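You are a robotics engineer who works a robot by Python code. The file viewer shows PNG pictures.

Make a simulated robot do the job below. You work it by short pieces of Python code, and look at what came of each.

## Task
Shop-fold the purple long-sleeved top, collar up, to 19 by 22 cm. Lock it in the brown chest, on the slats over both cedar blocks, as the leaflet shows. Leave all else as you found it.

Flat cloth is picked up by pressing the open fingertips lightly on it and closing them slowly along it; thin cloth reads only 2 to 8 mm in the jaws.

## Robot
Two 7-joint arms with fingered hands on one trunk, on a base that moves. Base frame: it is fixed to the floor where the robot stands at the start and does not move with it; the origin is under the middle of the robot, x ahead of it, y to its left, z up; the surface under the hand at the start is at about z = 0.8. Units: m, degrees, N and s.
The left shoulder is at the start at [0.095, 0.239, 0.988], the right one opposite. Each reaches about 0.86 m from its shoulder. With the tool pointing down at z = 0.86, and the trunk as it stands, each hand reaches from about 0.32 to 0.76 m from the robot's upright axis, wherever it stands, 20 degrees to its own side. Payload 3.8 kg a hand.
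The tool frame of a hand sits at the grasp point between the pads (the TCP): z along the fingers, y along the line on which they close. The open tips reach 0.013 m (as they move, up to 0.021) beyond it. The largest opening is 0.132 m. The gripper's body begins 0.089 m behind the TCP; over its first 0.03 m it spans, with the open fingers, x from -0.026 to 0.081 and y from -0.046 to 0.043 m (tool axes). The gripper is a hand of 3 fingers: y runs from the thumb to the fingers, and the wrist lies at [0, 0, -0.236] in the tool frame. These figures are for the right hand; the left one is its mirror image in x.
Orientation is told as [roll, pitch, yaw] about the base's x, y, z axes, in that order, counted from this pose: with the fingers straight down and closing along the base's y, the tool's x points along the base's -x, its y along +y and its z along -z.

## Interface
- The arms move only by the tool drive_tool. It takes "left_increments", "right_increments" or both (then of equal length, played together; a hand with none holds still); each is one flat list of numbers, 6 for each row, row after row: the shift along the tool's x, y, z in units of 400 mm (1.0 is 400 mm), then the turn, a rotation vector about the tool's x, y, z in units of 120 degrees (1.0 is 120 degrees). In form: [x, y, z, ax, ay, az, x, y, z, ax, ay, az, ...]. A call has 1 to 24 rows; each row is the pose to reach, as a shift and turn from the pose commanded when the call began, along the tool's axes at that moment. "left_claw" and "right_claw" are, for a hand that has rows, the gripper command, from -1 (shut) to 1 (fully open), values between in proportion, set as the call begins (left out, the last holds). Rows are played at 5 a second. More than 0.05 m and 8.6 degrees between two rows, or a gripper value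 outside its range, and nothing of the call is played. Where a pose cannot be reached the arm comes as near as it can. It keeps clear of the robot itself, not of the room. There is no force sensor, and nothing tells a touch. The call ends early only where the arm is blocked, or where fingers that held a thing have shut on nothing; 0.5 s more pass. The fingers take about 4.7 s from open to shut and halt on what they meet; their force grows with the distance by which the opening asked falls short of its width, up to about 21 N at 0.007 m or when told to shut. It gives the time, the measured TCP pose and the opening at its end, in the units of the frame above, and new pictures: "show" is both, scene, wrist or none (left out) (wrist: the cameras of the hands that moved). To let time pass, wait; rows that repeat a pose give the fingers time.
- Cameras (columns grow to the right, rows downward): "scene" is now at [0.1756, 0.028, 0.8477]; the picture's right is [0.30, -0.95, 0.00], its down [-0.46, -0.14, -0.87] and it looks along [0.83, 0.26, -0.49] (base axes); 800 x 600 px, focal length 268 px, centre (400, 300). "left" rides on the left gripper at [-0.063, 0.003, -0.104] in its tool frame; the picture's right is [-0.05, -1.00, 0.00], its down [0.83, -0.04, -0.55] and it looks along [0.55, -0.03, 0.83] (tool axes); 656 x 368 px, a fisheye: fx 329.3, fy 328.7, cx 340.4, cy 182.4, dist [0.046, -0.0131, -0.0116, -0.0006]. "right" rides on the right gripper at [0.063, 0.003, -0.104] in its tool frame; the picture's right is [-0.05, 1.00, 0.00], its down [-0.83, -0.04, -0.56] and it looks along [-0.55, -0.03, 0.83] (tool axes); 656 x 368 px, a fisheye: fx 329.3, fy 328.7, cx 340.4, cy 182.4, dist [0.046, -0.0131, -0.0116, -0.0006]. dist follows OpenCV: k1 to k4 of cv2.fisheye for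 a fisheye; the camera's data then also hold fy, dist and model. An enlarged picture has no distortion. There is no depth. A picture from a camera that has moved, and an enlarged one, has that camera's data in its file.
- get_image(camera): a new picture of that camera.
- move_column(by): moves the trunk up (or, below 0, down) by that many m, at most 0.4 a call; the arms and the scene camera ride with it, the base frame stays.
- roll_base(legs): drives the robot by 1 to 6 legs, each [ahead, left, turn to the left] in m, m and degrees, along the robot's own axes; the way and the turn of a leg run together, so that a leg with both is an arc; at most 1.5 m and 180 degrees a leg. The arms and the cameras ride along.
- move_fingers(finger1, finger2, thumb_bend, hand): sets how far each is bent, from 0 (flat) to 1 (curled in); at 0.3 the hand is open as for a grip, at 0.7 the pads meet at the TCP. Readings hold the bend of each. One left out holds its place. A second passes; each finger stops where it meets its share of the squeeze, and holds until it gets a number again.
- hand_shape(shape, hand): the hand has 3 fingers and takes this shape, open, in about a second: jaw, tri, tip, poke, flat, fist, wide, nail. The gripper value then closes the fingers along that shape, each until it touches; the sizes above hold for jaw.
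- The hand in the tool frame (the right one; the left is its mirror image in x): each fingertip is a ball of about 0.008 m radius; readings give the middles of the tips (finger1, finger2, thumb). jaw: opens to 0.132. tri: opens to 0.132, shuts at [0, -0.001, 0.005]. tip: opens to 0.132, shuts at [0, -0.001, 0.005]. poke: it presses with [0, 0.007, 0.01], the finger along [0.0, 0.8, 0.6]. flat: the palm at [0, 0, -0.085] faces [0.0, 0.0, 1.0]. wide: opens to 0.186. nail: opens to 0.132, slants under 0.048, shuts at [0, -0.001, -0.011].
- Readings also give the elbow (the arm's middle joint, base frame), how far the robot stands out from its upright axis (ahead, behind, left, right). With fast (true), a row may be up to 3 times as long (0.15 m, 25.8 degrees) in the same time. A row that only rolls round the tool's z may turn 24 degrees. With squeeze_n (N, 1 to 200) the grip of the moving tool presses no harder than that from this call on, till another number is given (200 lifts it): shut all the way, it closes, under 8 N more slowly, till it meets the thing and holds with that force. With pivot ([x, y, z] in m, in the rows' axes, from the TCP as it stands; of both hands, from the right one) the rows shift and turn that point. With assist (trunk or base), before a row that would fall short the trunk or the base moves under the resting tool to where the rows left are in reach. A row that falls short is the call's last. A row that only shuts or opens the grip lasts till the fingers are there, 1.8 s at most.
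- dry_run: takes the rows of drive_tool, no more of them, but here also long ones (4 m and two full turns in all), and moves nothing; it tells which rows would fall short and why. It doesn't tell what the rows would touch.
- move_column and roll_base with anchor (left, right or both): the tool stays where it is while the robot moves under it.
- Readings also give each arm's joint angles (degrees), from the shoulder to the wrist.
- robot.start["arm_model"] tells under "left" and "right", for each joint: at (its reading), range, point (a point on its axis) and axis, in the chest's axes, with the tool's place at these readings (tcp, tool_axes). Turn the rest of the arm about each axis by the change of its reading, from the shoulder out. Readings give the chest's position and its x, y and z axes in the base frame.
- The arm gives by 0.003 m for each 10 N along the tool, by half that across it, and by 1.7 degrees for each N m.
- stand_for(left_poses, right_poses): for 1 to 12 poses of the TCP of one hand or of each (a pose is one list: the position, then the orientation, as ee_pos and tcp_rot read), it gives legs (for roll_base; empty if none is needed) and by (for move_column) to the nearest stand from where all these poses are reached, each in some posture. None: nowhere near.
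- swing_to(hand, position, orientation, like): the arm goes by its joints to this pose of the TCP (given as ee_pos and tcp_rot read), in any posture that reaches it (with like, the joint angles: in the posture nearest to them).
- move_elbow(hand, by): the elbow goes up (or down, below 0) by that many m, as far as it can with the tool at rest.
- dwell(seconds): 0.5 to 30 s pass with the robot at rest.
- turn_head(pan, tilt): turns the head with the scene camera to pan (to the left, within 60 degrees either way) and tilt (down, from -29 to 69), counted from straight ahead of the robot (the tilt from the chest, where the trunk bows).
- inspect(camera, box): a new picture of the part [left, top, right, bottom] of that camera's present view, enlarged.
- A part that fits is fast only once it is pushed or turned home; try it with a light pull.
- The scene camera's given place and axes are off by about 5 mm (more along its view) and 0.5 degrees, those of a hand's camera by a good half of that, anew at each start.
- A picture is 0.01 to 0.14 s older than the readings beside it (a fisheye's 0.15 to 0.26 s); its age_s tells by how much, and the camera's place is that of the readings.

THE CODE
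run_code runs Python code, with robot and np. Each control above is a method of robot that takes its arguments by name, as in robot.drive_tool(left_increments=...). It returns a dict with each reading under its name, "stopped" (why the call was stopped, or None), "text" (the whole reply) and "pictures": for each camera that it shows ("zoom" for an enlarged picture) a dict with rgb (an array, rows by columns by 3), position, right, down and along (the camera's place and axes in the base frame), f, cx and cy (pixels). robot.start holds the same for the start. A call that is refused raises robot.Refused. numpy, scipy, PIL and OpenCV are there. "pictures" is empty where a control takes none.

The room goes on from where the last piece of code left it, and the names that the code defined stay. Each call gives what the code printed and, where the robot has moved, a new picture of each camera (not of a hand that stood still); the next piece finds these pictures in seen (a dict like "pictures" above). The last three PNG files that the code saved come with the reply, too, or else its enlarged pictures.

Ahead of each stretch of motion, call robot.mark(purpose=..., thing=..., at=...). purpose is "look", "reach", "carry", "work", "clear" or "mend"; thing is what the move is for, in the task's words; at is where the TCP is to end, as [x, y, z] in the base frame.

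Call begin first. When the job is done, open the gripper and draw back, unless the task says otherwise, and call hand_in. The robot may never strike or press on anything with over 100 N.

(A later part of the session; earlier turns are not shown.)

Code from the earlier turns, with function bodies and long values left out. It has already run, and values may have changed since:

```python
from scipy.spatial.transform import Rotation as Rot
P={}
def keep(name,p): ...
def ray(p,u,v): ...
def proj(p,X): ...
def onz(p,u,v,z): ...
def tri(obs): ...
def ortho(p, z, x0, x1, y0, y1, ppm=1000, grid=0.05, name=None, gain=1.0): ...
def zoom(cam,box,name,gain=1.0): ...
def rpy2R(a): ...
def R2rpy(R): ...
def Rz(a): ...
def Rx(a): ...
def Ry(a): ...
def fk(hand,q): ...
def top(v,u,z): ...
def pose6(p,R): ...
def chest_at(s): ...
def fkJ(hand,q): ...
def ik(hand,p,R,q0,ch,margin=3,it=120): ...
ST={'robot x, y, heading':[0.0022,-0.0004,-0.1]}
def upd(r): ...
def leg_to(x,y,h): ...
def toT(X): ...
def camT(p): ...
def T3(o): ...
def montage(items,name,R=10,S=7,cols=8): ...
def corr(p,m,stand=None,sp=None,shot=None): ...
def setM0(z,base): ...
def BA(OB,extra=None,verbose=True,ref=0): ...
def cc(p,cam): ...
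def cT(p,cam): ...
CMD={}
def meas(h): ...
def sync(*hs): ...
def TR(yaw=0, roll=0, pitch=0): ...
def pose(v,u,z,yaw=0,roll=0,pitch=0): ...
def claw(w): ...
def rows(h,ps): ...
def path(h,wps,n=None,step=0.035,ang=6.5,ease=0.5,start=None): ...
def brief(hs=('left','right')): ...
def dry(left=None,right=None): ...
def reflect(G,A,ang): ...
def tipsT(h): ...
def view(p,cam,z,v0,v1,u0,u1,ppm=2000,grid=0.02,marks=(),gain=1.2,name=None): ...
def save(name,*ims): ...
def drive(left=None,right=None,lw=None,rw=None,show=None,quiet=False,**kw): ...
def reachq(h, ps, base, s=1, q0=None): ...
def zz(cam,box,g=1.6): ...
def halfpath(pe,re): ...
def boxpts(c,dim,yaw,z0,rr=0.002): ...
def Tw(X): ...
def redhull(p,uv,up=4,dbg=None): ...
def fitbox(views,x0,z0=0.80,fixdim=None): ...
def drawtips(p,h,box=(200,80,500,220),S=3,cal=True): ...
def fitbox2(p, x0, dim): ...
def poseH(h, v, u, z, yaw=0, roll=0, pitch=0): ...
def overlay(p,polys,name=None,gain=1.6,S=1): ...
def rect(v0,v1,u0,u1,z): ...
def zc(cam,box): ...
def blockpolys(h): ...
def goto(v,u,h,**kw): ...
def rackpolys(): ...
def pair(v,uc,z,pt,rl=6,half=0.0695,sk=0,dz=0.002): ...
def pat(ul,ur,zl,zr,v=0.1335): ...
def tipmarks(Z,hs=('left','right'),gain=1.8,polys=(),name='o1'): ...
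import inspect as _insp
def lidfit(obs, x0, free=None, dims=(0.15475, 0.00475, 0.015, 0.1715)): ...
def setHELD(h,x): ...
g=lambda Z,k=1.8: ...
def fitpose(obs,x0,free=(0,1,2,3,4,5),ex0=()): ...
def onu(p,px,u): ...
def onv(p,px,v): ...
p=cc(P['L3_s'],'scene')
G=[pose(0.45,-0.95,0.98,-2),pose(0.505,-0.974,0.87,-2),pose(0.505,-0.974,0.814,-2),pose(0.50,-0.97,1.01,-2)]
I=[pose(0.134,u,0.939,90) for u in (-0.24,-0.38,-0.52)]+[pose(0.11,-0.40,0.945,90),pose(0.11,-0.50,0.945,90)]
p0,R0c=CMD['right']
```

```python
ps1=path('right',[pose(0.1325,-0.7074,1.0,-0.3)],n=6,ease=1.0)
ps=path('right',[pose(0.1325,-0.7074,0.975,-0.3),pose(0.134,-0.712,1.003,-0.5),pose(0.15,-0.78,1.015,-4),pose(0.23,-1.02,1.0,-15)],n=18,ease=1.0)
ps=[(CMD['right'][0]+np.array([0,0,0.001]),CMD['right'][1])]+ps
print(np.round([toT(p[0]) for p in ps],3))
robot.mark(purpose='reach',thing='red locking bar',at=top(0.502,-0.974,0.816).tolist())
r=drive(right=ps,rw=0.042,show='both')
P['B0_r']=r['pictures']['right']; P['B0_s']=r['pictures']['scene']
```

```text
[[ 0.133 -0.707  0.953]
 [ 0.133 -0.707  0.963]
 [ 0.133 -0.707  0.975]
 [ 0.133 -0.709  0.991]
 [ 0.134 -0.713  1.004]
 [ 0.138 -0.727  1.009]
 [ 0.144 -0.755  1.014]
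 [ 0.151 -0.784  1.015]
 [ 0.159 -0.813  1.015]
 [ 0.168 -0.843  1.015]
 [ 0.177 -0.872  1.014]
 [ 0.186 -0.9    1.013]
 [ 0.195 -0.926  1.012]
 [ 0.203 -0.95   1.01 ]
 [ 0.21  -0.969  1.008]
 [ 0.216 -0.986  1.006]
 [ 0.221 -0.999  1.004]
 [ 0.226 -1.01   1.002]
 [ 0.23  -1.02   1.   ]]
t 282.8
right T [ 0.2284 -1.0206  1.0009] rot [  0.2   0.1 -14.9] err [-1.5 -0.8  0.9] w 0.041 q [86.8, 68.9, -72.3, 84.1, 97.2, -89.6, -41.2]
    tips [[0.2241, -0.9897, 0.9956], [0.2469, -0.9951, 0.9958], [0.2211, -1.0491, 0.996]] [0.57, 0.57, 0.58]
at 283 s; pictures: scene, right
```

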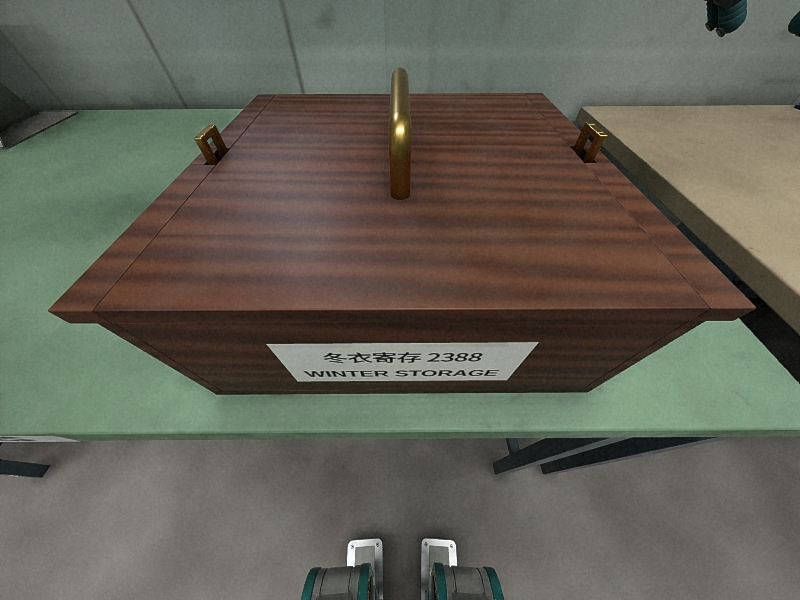

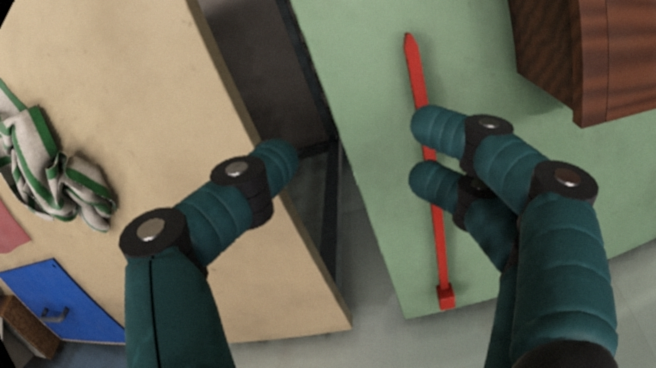

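```python
Zt=zc('right',[380,20,440,80]); Zh=zc('right',[415,260,475,320])
P['B0_t']=Zt; P['B0_h']=Zh
save('a',g(Zt,1.3),g(Zh,1.3))
```

```text
at 283 s; pictures: a.png
```

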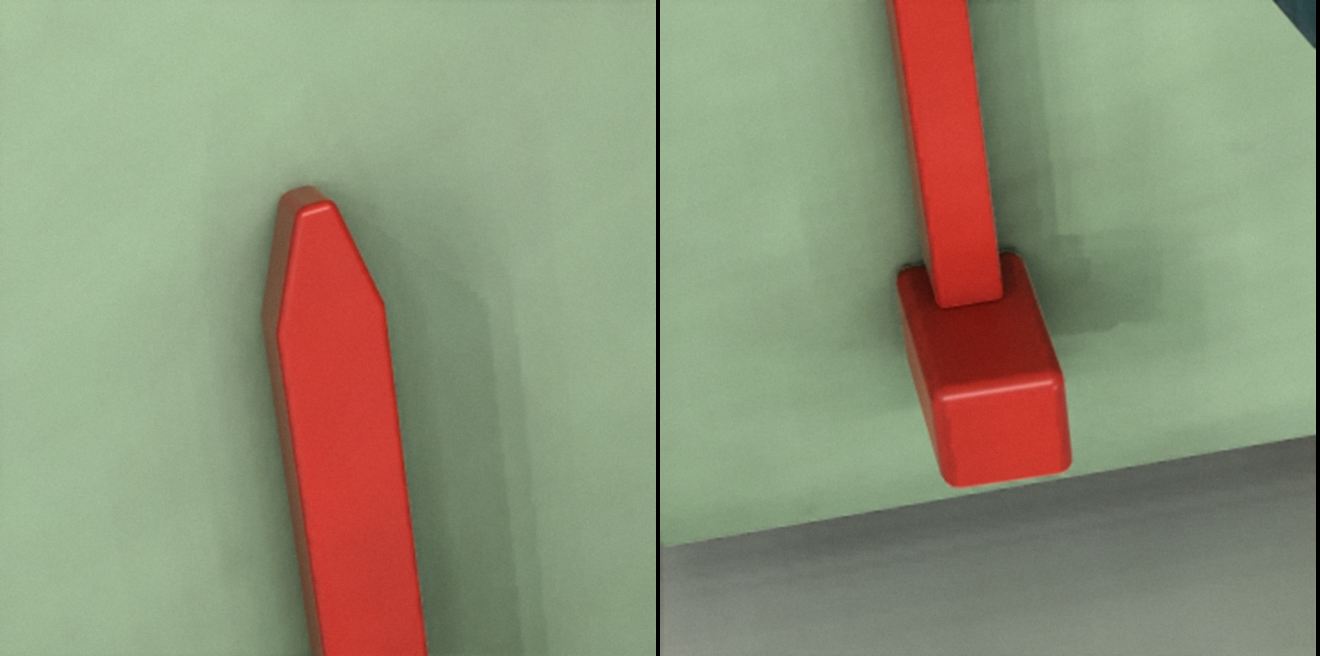

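```python
# bar frame: origin at tip bottom centre, x toward the head
def barobs(Zt,Zh):
    return [(Zt,lambda e:(0,-e[0],e[2]),(298,207)),(Zt,lambda e:(0,e[0],e[2]),(335,198)),(Zt,lambda e:(0,e[0],0),(313,183)),(Zt,lambda e:(0,-e[0],0),(280,192)),
    (Zt,lambda e:(e[3],-e[1],e[2]),(277,335)),(Zt,lambda e:(e[3],e[1],e[2]),(386,303)),(Zt,lambda e:(e[3],-e[1],0),(262,312)),
    (Zh,lambda e:(e[4],-e[1],e[2]),(277,307)),(Zh,lambda e:(e[4],e[1],e[2]),(343,299)),
    (Zh,lambda e:(e[4],-e[5],0),(235,268)),(Zh,lambda e:(e[4],e[5],0),(360,251)),
    (Zh,lambda e:(e[4],-e[5],e[6]),(274,393)),(Zh,lambda e:(e[4],e[5],e[6]),(404,376)),
    (Zh,lambda e:(e[4]+e[7],-e[5],e[6]),(286,489)),(Zh,lambda e:(e[4]+e[7],e[5],e[6]),(414,472))]
xb,eb,f=fitpose(barobs(Zt,Zh),[.222,-.966,.80,-2,0,0],free=(0,1,3),ex0=(.002,.0055,.011,.012,.35,.01,.026,.024))
print(xb.round(4),eb.round(4),f.round(1))
```

```text
[ 0.227  -0.9635  0.8    -2.755   0.      0.    ] [0.0019 0.006  0.0103 0.0121 0.3561 0.0116 0.0275 0.0297] [-0.3 -0.1 -2.1 -1.3  2.4  0.1  1.3  1.1  0.  -2.3 -0.8 -0.9 -0.3  3.4
  1.5  2.4  1.  -0.4 -0.7  0.8 -1.6 -3.  -1.3  2.1 -0.4 -1.7  1.3  1.1
 -0.3 -1.3]
at 283 s; pictures: none, as the robot has not moved
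```

```python
robot.mark(purpose='reach',thing='red locking bar',at=top(0.51,-0.977,0.816).tolist())
r=goto(-0.19,-0.72,23); brief()
```

```text
base None [-0.1905 -0.7196] 23.1
left T [ 0.0818 -0.2551  1.0192] rot [-0.1 -0.1 53.8] err [0. 0. 0.] w 0.0497 q [92.9, 83.0, -80.0, 106.1, -77.2, 85.0, -16.9]
    tips [[0.062, -0.2259, 1.0149], [0.0481, -0.2449, 1.014], [0.1086, -0.2748, 1.0153]] [0.55, 0.55, 0.55]
right T [ 0.4106 -0.8135  1.0002] rot [0.1 0.1 8.4] err [0. 0. 0.] w 0.041 q [86.8, 68.8, -72.3, 84.2, 97.1, -89.6, -41.1]
    tips [[0.3944, -0.7868, 0.9949], [0.4175, -0.7828, 0.995], [0.4152, -0.8426, 0.9953]] [0.57, 0.57, 0.58]
at 285 s; pictures: scene, right, left
```

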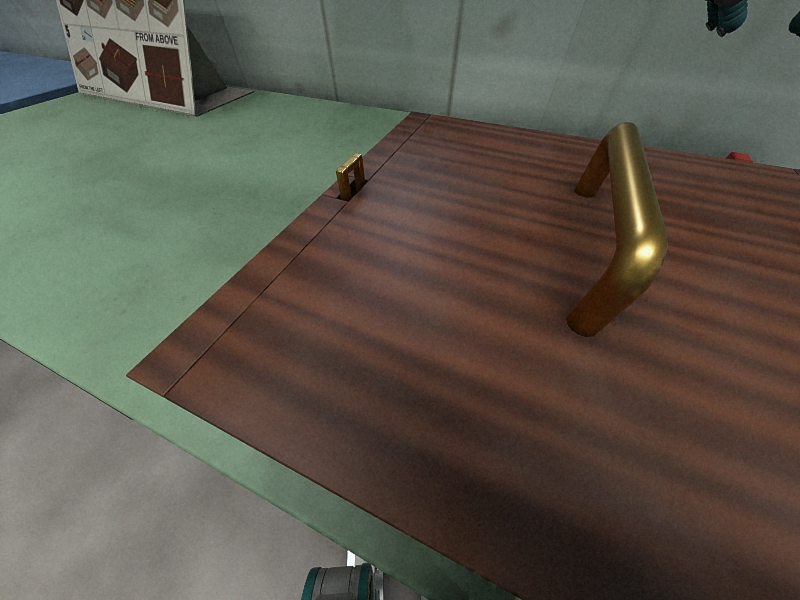

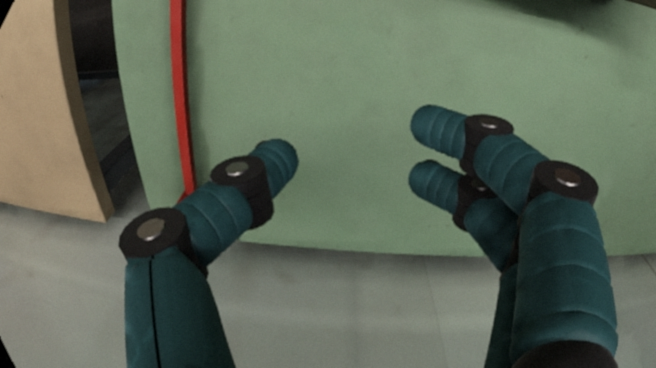

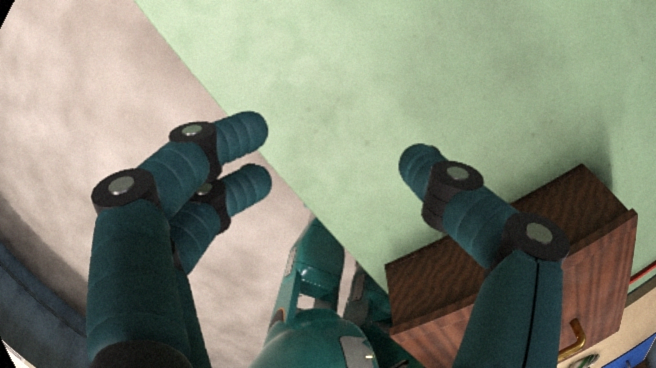

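```python
ps=path('right',[pose(0.49,-0.955,0.92,-1),pose(0.508,-0.980,0.842,-2.6)],n=14,ease=1.0)
dry(right=ps)
r=drive(right=ps,rw=0.034,show='both')
P['B1_r']=r['pictures']['right']; P['B1_s']=r['pictures']['scene']
Za=zc('right',[260,0,460,150]); Zb=zc('right',[290,220,440,368])
save('a',g(Za,1.3),g(Zb,1.3))
```

```text
every row is in reach
t 288.0
right T [ 0.5077 -0.9796  0.8423] rot [ 0.   0.2 -2.3] err [-0.3  0.4  0.3] w 0.0338 q [69.5, 61.9, -72.6, 44.1, 95.9, -75.9, -69.0]
    tips [[0.4973, -0.9543, 0.8385], [0.5214, -0.9558, 0.8373], [0.5067, -1.0055, 0.8382]] [0.6, 0.6, 0.6]
at 288 s; pictures: scene, right, a.png
```

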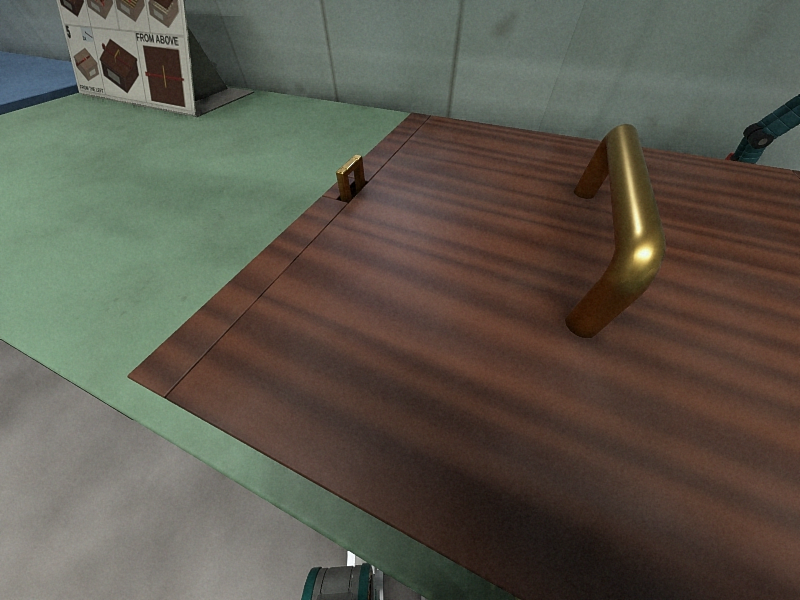

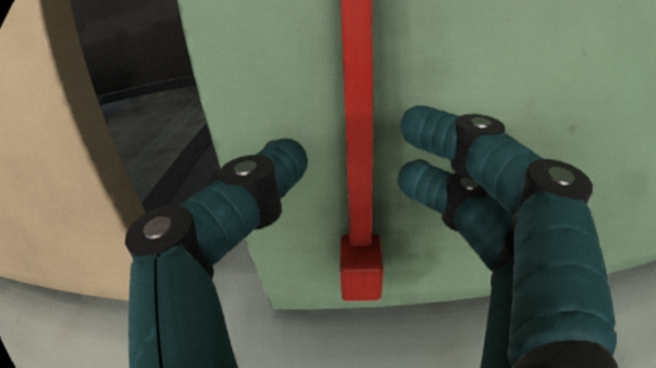

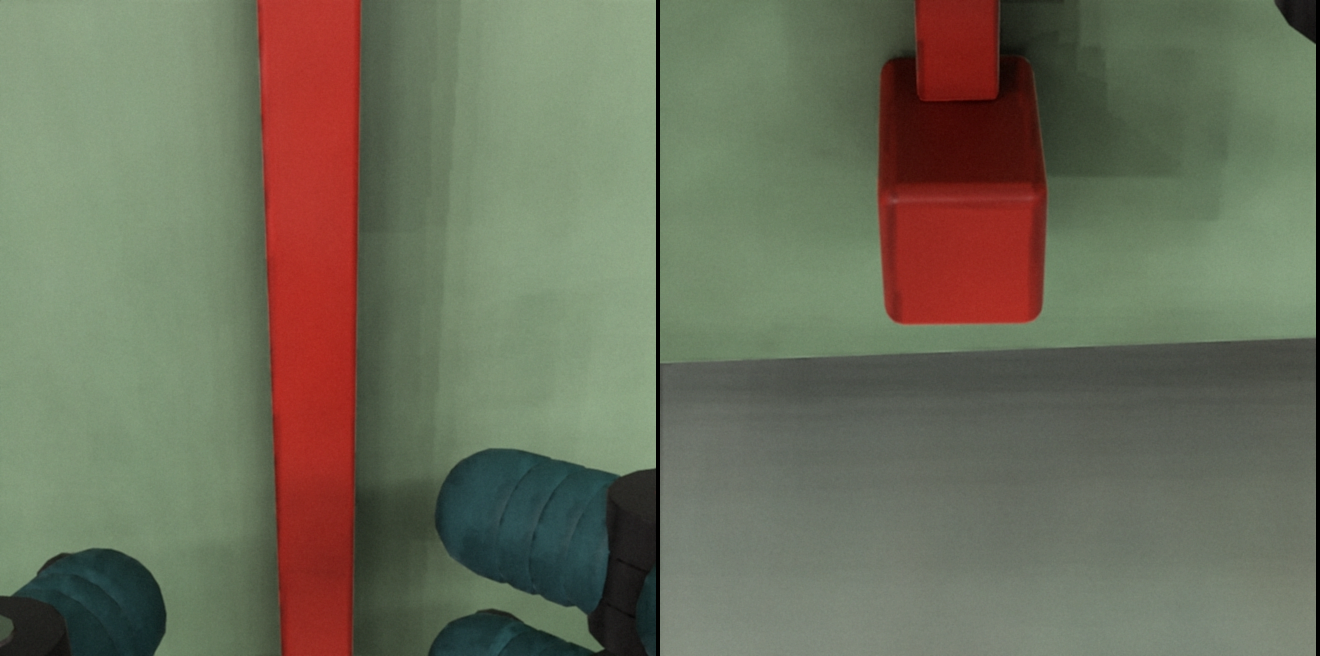

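```python
for nm,Z,px,z in [('sL',Za,(257,0),.81),('sR',Za,(361,0),.81),('sL',Za,(280,655),.81),('sR',Za,(354,655),.81),('rootL',Zb,(257,101),.81),('rootR',Zb,(339,100),.81),('hb',Zb,(221,59),.80),('hb',Zb,(370,54),.80),('ht',Zb,(218,198),.8275),('ht',Zb,(387,194),.8275),('he',Zb,(225,324),.8275),('he',Zb,(383,322),.8275)]:
    print(nm,toT(onz(Z,*px,z)).round(4))
pc=cc(P['B1_r'],'right')
print('cam',toT(pc['position']))
# fingertips as seen
tp=ST['right_fingertips']; p_,R_=meas('right')
for t_,px in zip(tp,[(421,126),(418,179),(287,158)]):
    X=p_+R_@np.array(t_); print(toT(X).round(4), np.ravel(proj(pc,X)).round(1), toT(onz(pc,*px,X[2]-0.003)).round(4))
```

```text
sL [ 0.4442 -0.9799  0.81  ]
sR [ 0.4454 -0.9679  0.81  ]
sL [ 0.5334 -0.9847  0.81  ]
sR [ 0.5345 -0.9724  0.81  ]
rootL [ 0.5814 -0.9872  0.81  ]
rootR [ 0.5823 -0.975   0.81  ]
hb [ 0.5818 -0.9926  0.8   ]
hb [ 0.5828 -0.9694  0.8   ]
ht [ 0.5821 -0.993   0.8275]
ht [ 0.5834 -0.9697  0.8275]
he [ 0.6099 -0.9946  0.8275]
he [ 0.6115 -0.9709  0.8275]
cam [ 0.44903045 -0.97924881  0.94408919]
[ 0.4973 -0.9543  0.8385] [425.7 125.3] [ 0.4989 -0.9553  0.8355]
[ 0.5214 -0.9558  0.8373] [418.9 180.3] [ 0.5228 -0.9556  0.8343]
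[ 0.5067 -1.0055  0.8382] [286.8 159.1] [ 0.5079 -1.0061  0.8352]
at 288 s; pictures: none, as the robot has not moved
```

```python
ps=path('right',[pose(0.511,-0.9766,0.825,-3.0),pose(0.511,-0.9766,0.8145,-3.0)],n=6,ease=1.0)
r=drive(right=ps,rw=0.030,show='wrist')
```

```text
t 290.2
right T [ 0.5101 -0.9771  0.8144] rot [ 0.1  0.2 -2.9] err [-0.8 -0.7 -0.1] w 0.0319 q [68.0, 57.7, -72.1, 38.1, 95.6, -74.0, -71.2]
    tips [[0.4997, -0.9544, 0.8095], [0.5226, -0.9548, 0.8099], [0.5084, -1.0009, 0.8104]] [0.61, 0.61, 0.6]
at 290 s; pictures: scene, right
```

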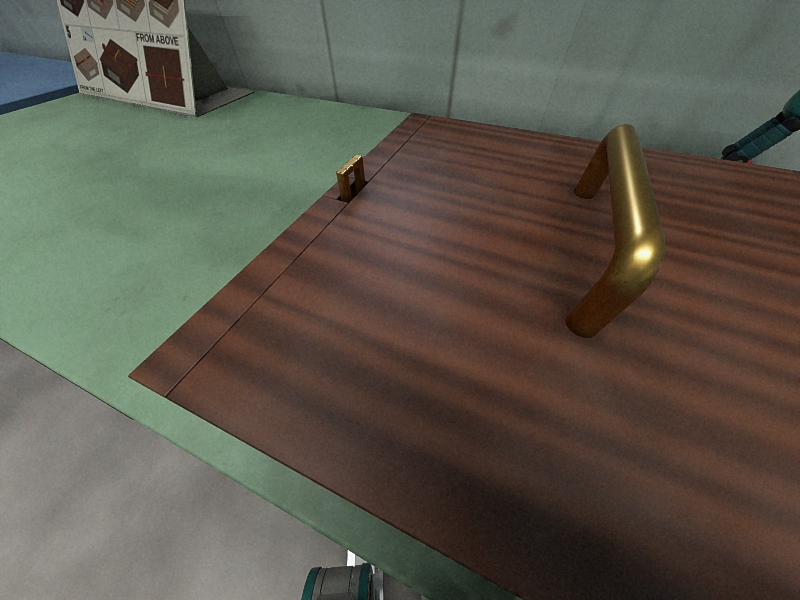

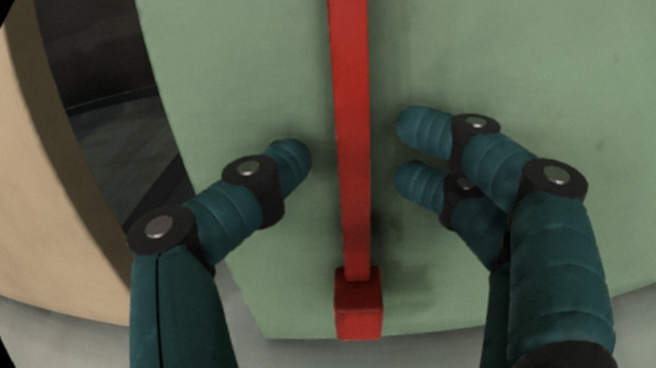

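```python
Zc=zc('right',[260,0,460,150]); Zd=zc('right',[290,220,440,368])
save('a',g(Zc,1.3),g(Zd,1.3))
def rededges(Z,rowsy):
    im=Z['rgb'].astype(float); s=im[...,0]-im[...,1]
    out=[]
    for y in rowsy:
        l=s[max(0,y-3):y+4].mean(0); hi=np.percentile(l[l>40],50); lo=np.median(l[l<0]); th=(hi+lo)/2
        ix=np.where(l>th)[0]; a_,b_=ix[0],ix[-1]
        xa=a_-(l[a_]-th)/(l[a_]-l[a_-1]); xb_=b_+(l[b_]-th)/(l[b_]-l[b_+1])
        out.append((y,xa+.5,xb_+.5))
    return out
for z in (0.808,0.810,0.812,0.814):
    o=[]
    for Z in (Za,Zc):
        w=[np.linalg.norm(onz(Z,xa,y,z)-onz(Z,xb_,y,z))*np.cos(0) for y,xa,xb_ in rededges(Z,range(20,640,20))]
        o.append(np.mean(w))
    print(z,np.round(o,5))
```

```text
0.808 [0.01203 0.01213]
0.81 [0.01185 0.01191]
0.812 [0.01168 0.01168]
0.814 [0.0115  0.01146]
at 290 s; pictures: a.png
```

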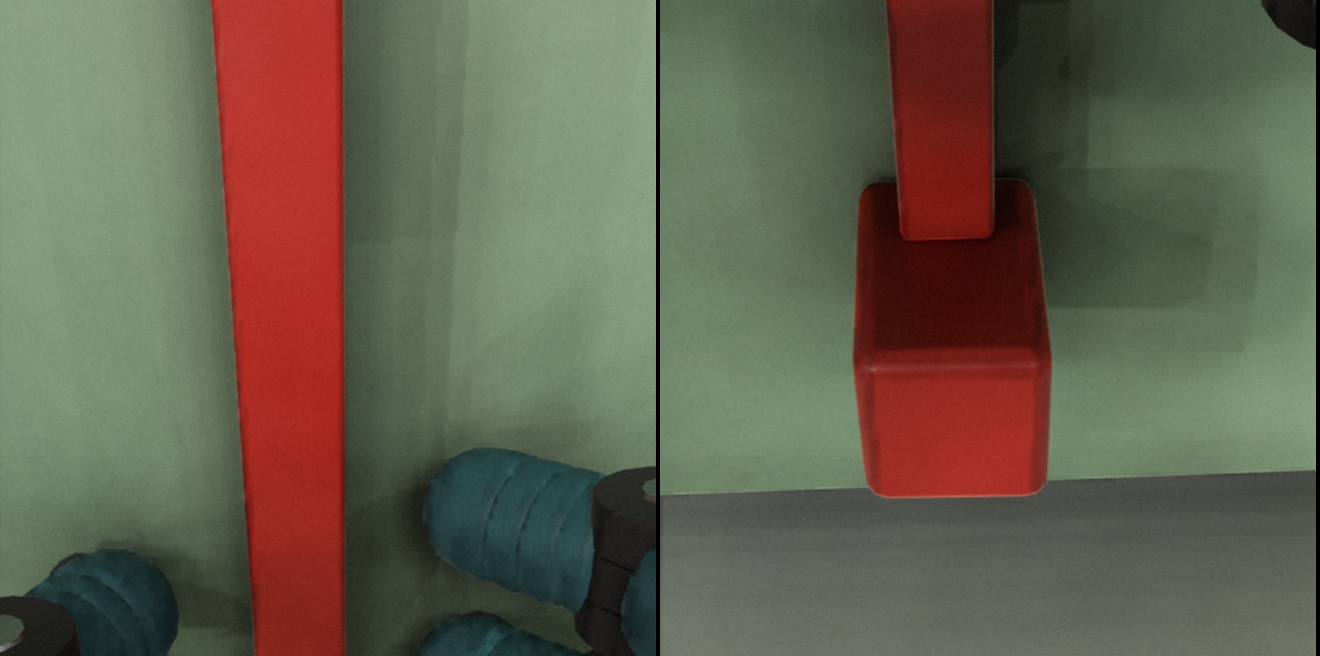

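```python
print(T3([(Zb,298,100.5),(Zd,287,239.5)]))
print(T3([(Zb,295.5,56.5),(Zd,285.5,181.5)]))
print(T3([(Zb,304,323),(Zd,297,497)]))
```

```text
(array([ 0.5836, -0.9814,  0.8082]), array([0.0004, 0.0004]))
(array([ 0.5848, -0.9813,  0.7972]), array([0.0003, 0.0003]))
(array([ 0.6106, -0.9831,  0.8275]), array([0.0003, 0.0003]))
at 290 s; pictures: none, as the robot has not moved
```

```python
q=pose(0.511,-0.9766,0.812,-3.0)
r=drive(right=[q]*7,rw=0.0,squeeze_n=200,show='wrist')
P['B2_r']=r['pictures']['right']
```

```text
t 292.0
right T [ 0.5106 -0.9774  0.8141] rot [-0.1  0.2 -2.9] err [-0.3 -0.9  2.1] w 0.0084 q [68.0, 57.6, -72.1, 37.7, 95.5, -74.0, -71.3]
    tips [[0.4994, -0.965, 0.809], [0.5236, -0.967, 0.809], [0.5101, -0.9892, 0.8106]] [0.68, 0.68, 0.68]
at 292 s; pictures: scene, right
```

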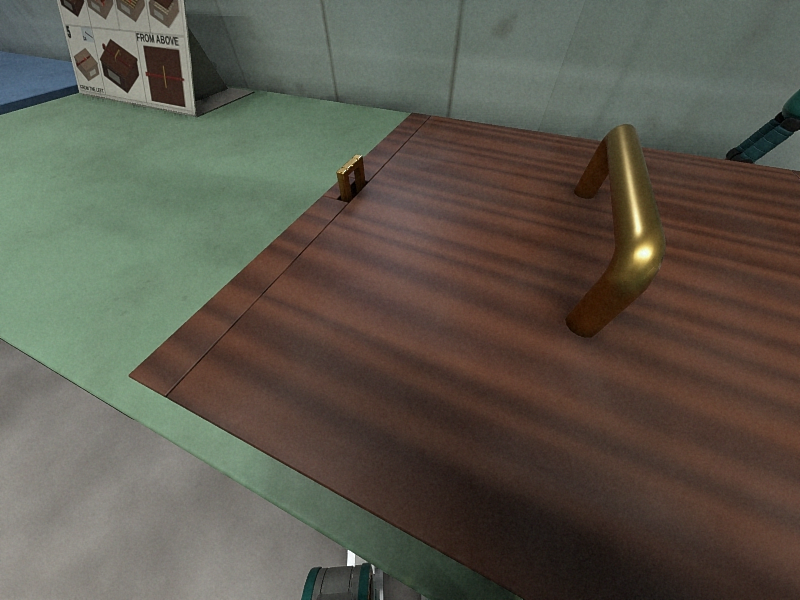

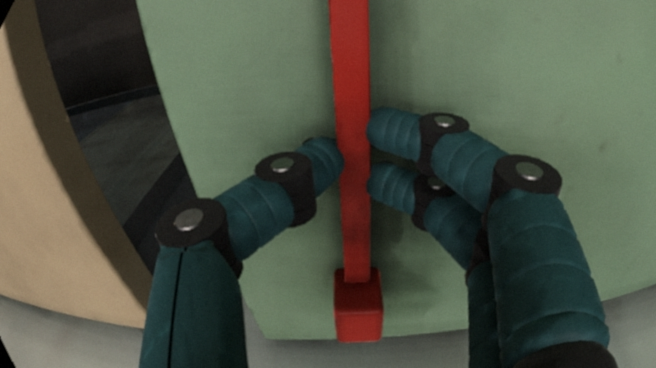

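```python
Ze=zc('right',[260,0,460,150]); Zf=zc('right',[290,220,440,368]); P['B2_e']=Ze; P['B2_f']=Zf
M2=meas('right')
robot.mark(purpose='carry',thing='red locking bar',at=top(0.134,-0.23,0.942).tolist())
ps=path('right',[pose(0.511,-0.977,0.85,-3.0)],n=7,ease=1.0)
r=drive(right=ps,show='wrist')
Zg=zc('right',[260,0,460,150]); Zh2=zc('right',[290,220,440,368])
save('a',g(Ze,1.3),g(Zf,1.3)); save('b',g(Zg,1.3),g(Zh2,1.3))
```

```text
t 293.7
right T [ 0.5108 -0.9778  0.8502] rot [ 0.   0.1 -2.8] err [-0.  -0.9  0.2] w 0.0081 q [71.5, 62.3, -74.8, 44.1, 97.5, -76.0, -68.5]
    tips [[0.4996, -0.9655, 0.8451], [0.5238, -0.9661, 0.8443], [0.5104, -0.9896, 0.8467]] [0.68, 0.68, 0.68]
at 294 s; pictures: scene, right, a.png, b.png
```

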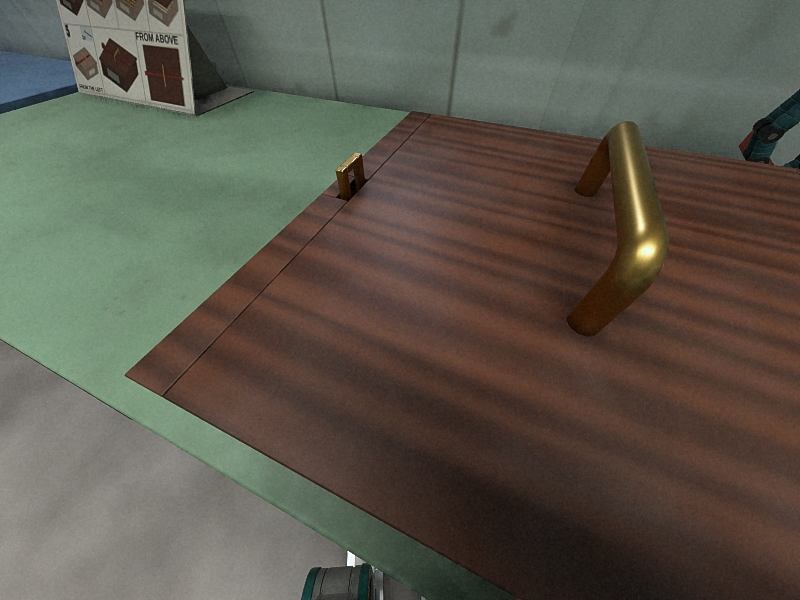

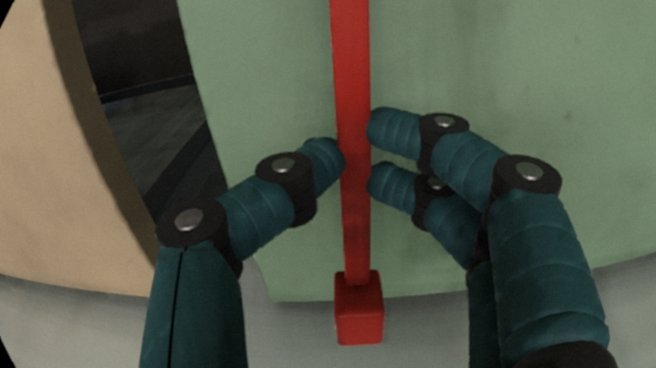

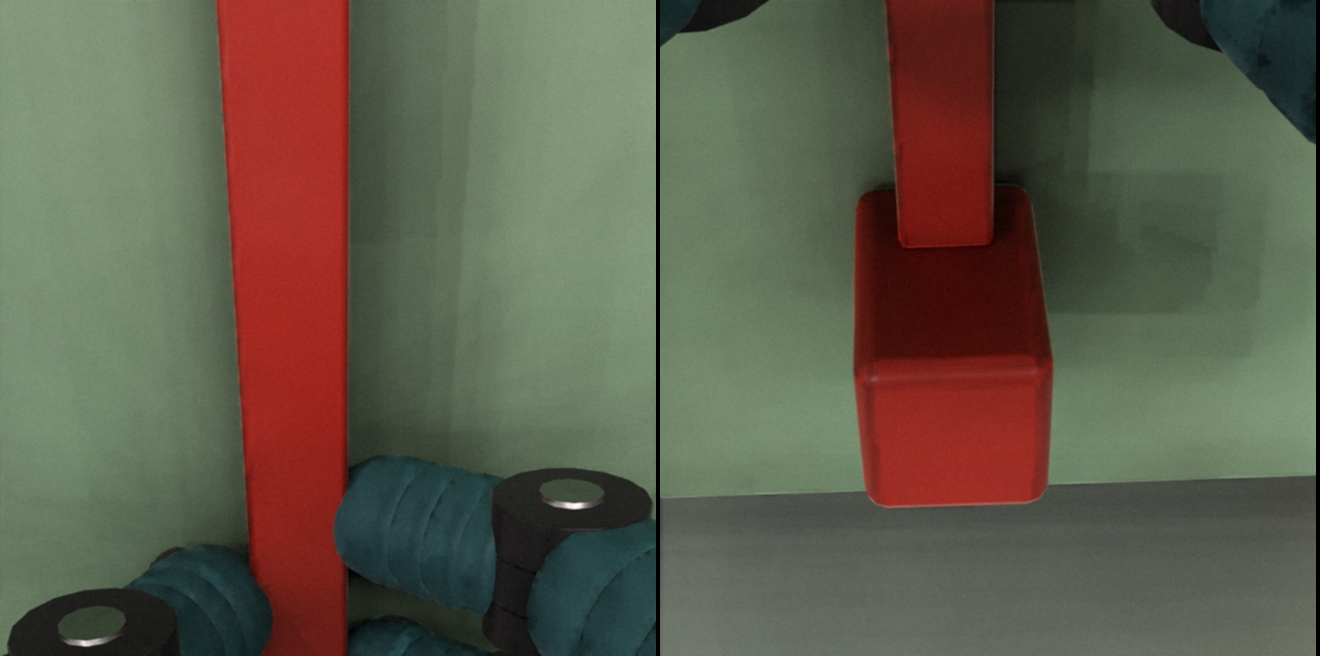

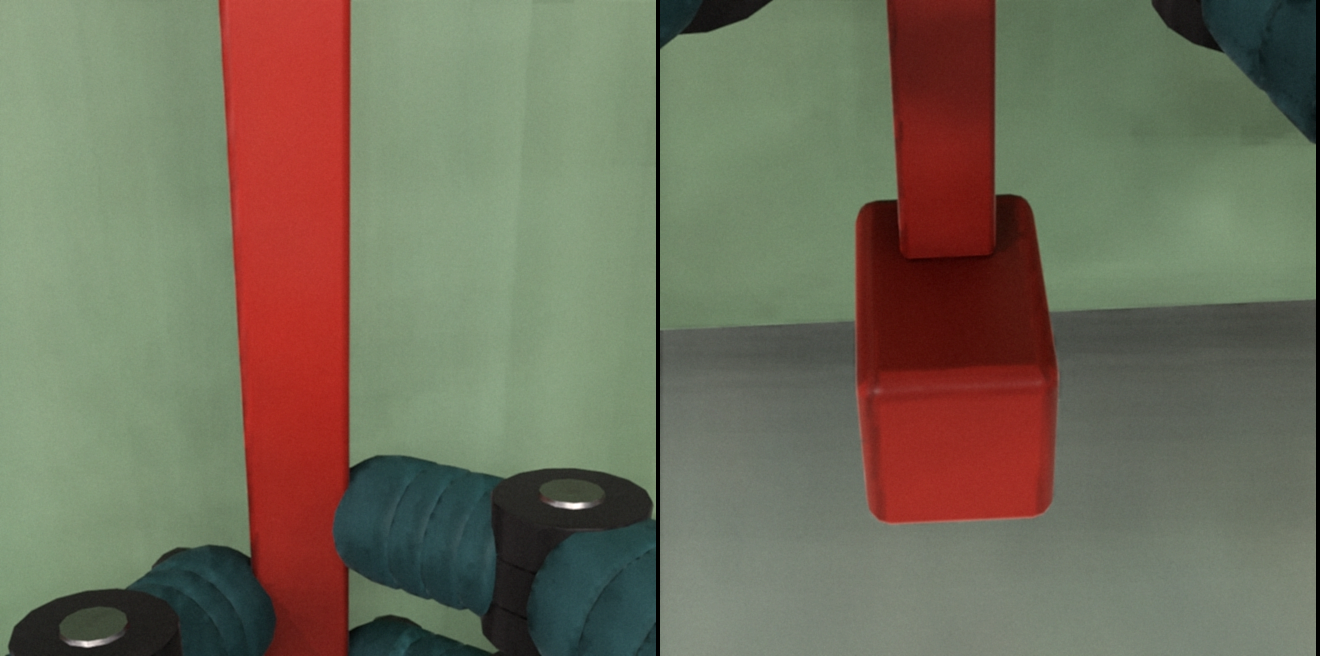

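```python
ps=path('right',[pose(0.505,-0.975,0.94,-2),pose(0.48,-0.935,1.018,8),pose(0.385,-0.76,1.028,48),pose(0.205,-0.495,1.022,101)],n=24,ease=0.7)
T_=np.array([toT(p[0]) for p in ps]); tipp=np.array([toT(p[0]+p[1]@np.array([0.285,0,0.014])) for p in ps])
print(np.round(np.c_[T_,tipp],3)); print([round(np.degrees(Rot.from_matrix(ps[i][1].T@ps[i+1][1]).magnitude()),1) for i in range(23)], np.linalg.norm(np.diff(T_,axis=0),axis=1).max())
dry(right=ps)
```

```text
[[ 0.511 -0.977  0.871  0.226 -0.963  0.857]
 [ 0.51  -0.977  0.891  0.225 -0.964  0.877]
 [ 0.508 -0.976  0.913  0.223 -0.964  0.899]
 [ 0.506 -0.975  0.935  0.221 -0.965  0.921]
 [ 0.502 -0.971  0.961  0.217 -0.973  0.947]
 [ 0.494 -0.959  0.992  0.209 -0.976  0.978]
 [ 0.484 -0.941  1.015  0.201 -0.975  1.001]
 [ 0.472 -0.921  1.02   0.194 -0.982  1.006]
 [ 0.458 -0.895  1.023  0.189 -0.988  1.009]
 [ 0.442 -0.864  1.025  0.186 -0.989  1.011]
 [ 0.423 -0.829  1.027  0.185 -0.986  1.013]
 [ 0.404 -0.793  1.028  0.188 -0.979  1.014]
 [ 0.384 -0.758  1.028  0.195 -0.971  1.014]
 [ 0.364 -0.726  1.028  0.2   -0.959  1.014]
 [ 0.344 -0.695  1.028  0.207 -0.944  1.014]
 [ 0.325 -0.665  1.028  0.215 -0.927  1.014]
 [ 0.307 -0.637  1.027  0.222 -0.909  1.013]
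 [ 0.289 -0.611  1.027  0.229 -0.89   1.013]
 [ 0.272 -0.587  1.026  0.236 -0.87   1.012]
 [ 0.257 -0.566  1.026  0.242 -0.85   1.012]
 [ 0.243 -0.546  1.025  0.247 -0.831  1.011]
 [ 0.23  -0.528  1.024  0.252 -0.812  1.01 ]
 [ 0.217 -0.511  1.023  0.256 -0.794  1.009]
 [ 0.205 -0.495  1.022  0.259 -0.775  1.008]]
[np.float64(0.2), np.float64(0.2), np.float64(0.3), np.float64(2.3), np.float64(3.1), np.float64(3.4), np.float64(5.5), np.float64(6.7), np.float64(7.1), np.float64(7.3), np.float64(7.5), np.float64(7.4), np.float64(6.5), np.float64(6.3), np.float64(6.0), np.float64(5.6), np.float64(5.2), np.float64(4.7), np.float64(4.3), np.float64(3.9), np.float64(3.6), np.float64(3.3), np.float64(3.2)] 0.040974312533004695
every row is in reach
at 294 s; pictures: scene
```

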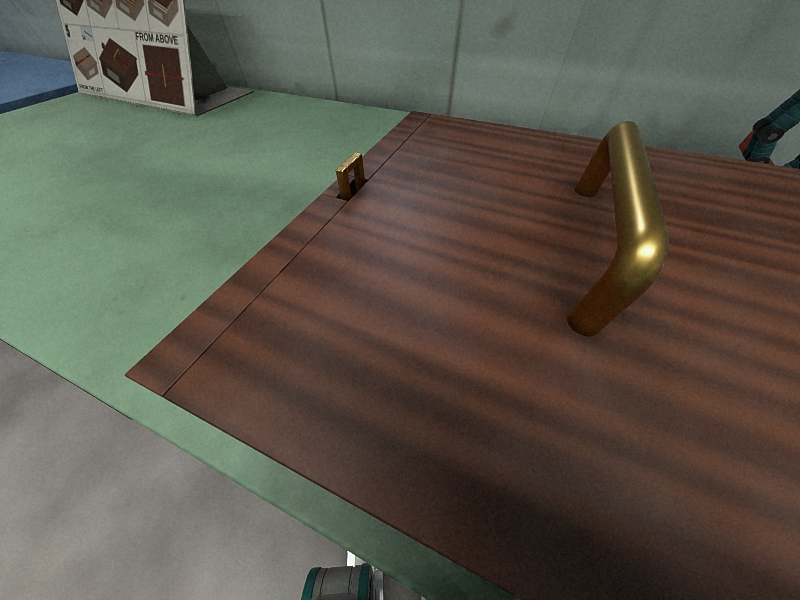

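```python
r=drive(right=ps,show='both')
P['B3_r']=r['pictures']['right']; P['B3_s']=r['pictures']['scene']
```

```text
t 299.6
right T [ 0.2034 -0.4958  1.0226] rot [ -0.1   0.  101. ] err [-1.4 -1.   0.6] w 0.0084 q [101.3, 24.3, -70.9, 78.5, 95.2, -93.7, -92.6]
    tips [[0.1941, -0.5096, 1.0175], [0.1902, -0.4856, 1.0173], [0.215, -0.4934, 1.0191]] [0.68, 0.68, 0.68]
at 300 s; pictures: scene, right
```

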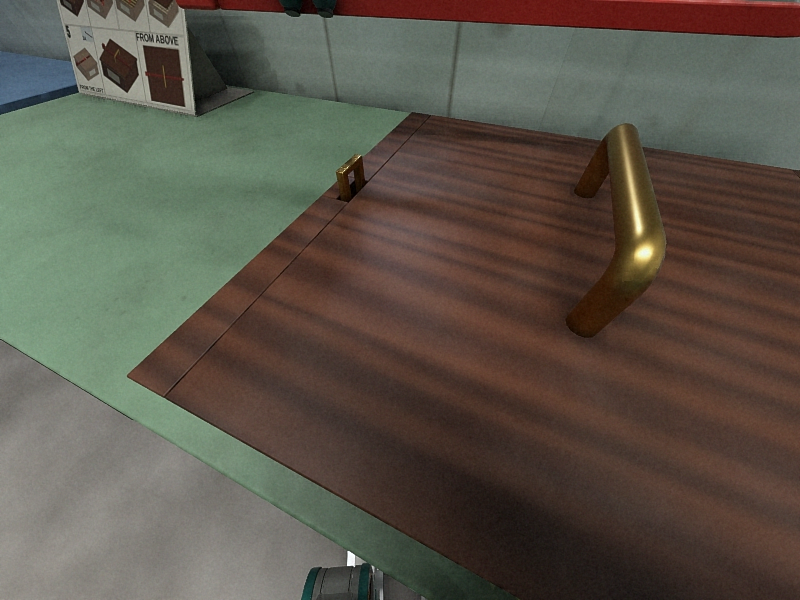

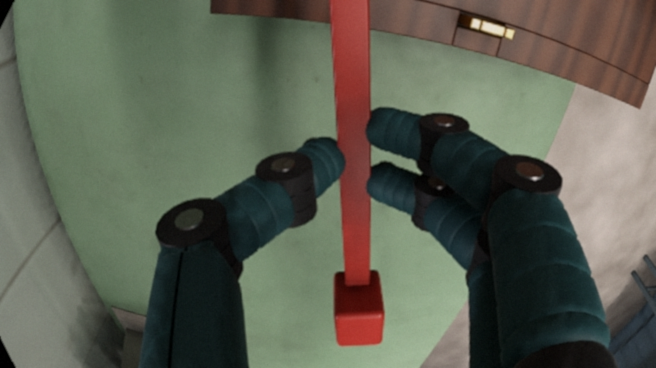

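```python
Zs=zc('right',[445,0,535,65]); Zq=zc('scene',[680,0,800,90]); Zq2=zc('scene',[170,0,350,135])
save('a',g(Zs,1.2),g(Zq,1.6)); save('b',g(Zq2,1.6))
p_,R_=meas('right')
pc=cc(P['B3_s'],'scene'); n_=R_[:,1]
for px in [(230,10),(400,17),(600,27),(790,37)]:
    d=np.ravel(ray(pc,*px)); t=((p_+0.006*n_-pc['position'])@n_)/(d@n_); print(toT(pc['position']+t*d).round(4))
```

```text
[ 0.1852 -0.4334  1.0075]
[ 0.2082 -0.5514  1.0062]
[ 0.231  -0.6689  1.0042]
[ 0.2495 -0.7641  1.0024]
at 300 s; pictures: a.png, b.png
```

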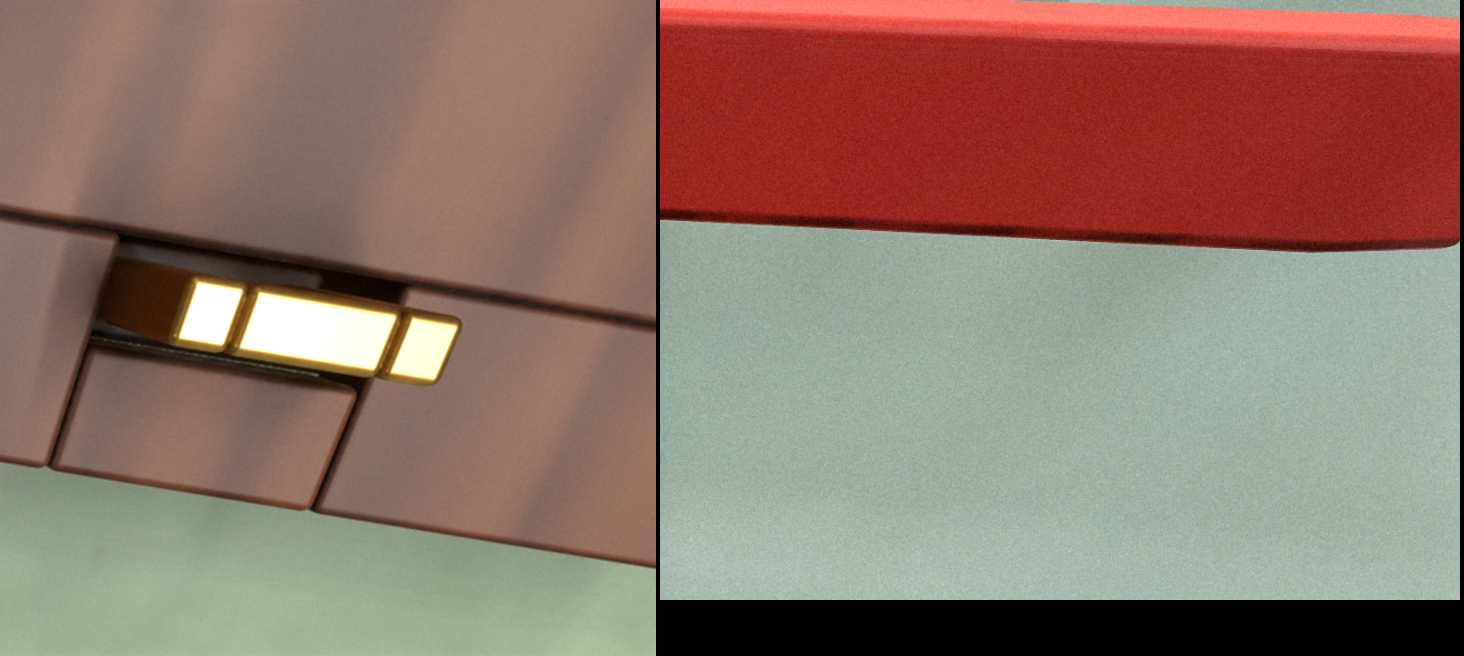

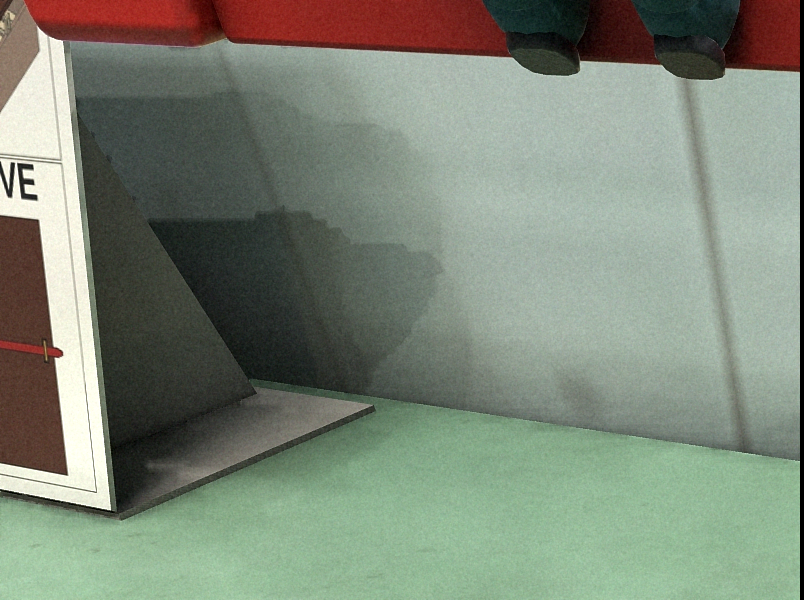

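```python
print('staple by wrist',toT(onz(Zs,316,331,0.9454)).round(4),[toT(onz(Zs,*px,0.9258)).round(4) for px in [(48,467),(313,512),(120,234),(410,284)]])
robot.mark(purpose='carry',thing='red locking bar',at=top(0.134,-0.23,0.945).tolist())
r=goto(-0.29,-0.375,12); brief()
robot.mark(purpose='look',thing='staples of the brown chest',at=meas('right')[0].tolist())
r=upd(robot.turn_head(pan=-32,tilt=30))
```

```text
staple by wrist [ 0.1319 -0.5479  0.9454] [array([ 0.1465, -0.5305,  0.9258]), array([ 0.1153, -0.53  ,  0.9258]), array([ 0.1466, -0.553 ,  0.9258]), array([ 0.1148, -0.5528,  0.9258])]
base None [-0.2871 -0.3743] 12.0
left T [0.0669 0.0306 1.019 ] rot [-0.2 -0.1 42.5] err [0. 0. 0.] w 0.0497 q [92.8, 82.9, -80.0, 106.0, -77.2, 84.9, -17.0]
    tips [[0.0533, 0.0631, 1.0146], [0.0359, 0.0471, 1.0138], [0.0893, 0.0059, 1.0151]] [0.55, 0.55, 0.55]
right T [ 0.1398 -0.2291  1.0221] rot [-0.1  0.  89.7] err [0. 0. 0.] w 0.0084 q [101.3, 24.3, -70.9, 78.3, 95.2, -93.7, -92.7]
    tips [[0.129, -0.2414, 1.0168], [0.1289, -0.2166, 1.0168], [0.1516, -0.2291, 1.0186]] [0.68, 0.68, 0.68]
at 305 s; pictures: scene, right, left
```

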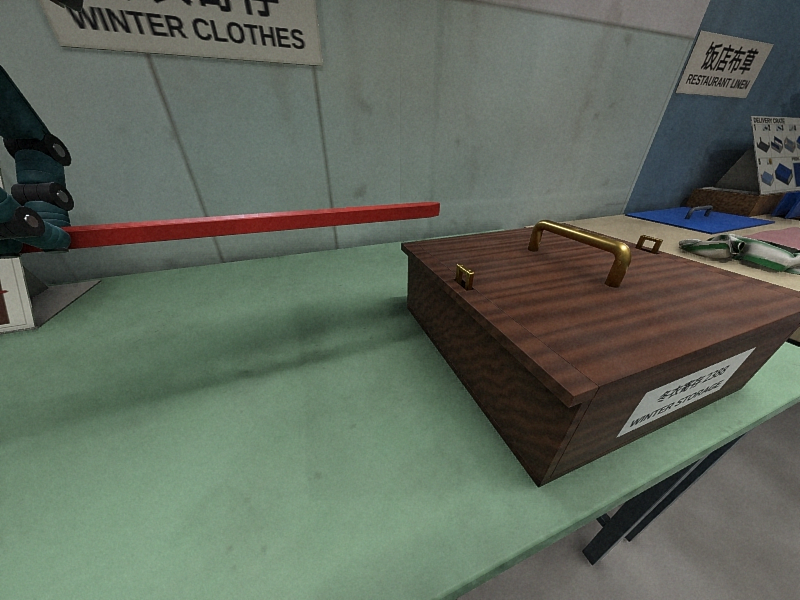

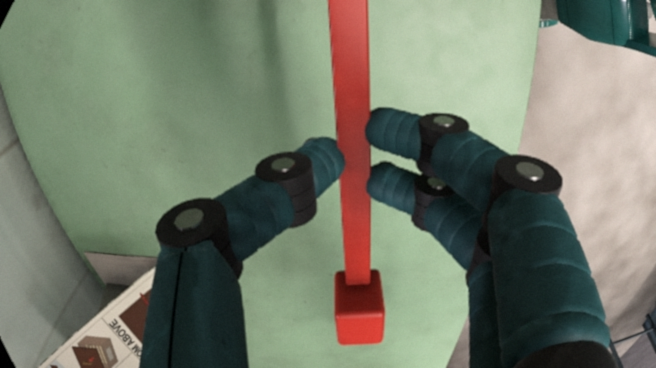

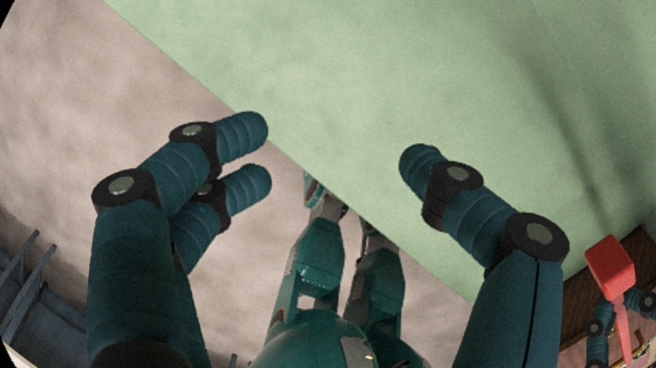

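```python
Z4t=zc('scene',[390,180,470,240]); Z4l=zc('scene',[425,245,505,305]); Z4r=zc('scene',[610,215,690,275]); Z4c=zc('scene',[530,360,610,420]); Z4h=zc('scene',[0,190,120,280])
save('a',g(Z4t,1.7),g(Z4h,1.7)); save('b',g(Z4l,2),g(Z4r,2)); save('c',g(Z4c,2))
M4=meas('right'); print(toT(Z4t['position']), toT(P['B3_s']['position']))
```

```text
[-0.09558851 -0.38462984  1.06663266] [-0.01931045 -0.64927405  1.0335    ]
at 305 s; pictures: a.png, b.png, c.png
```

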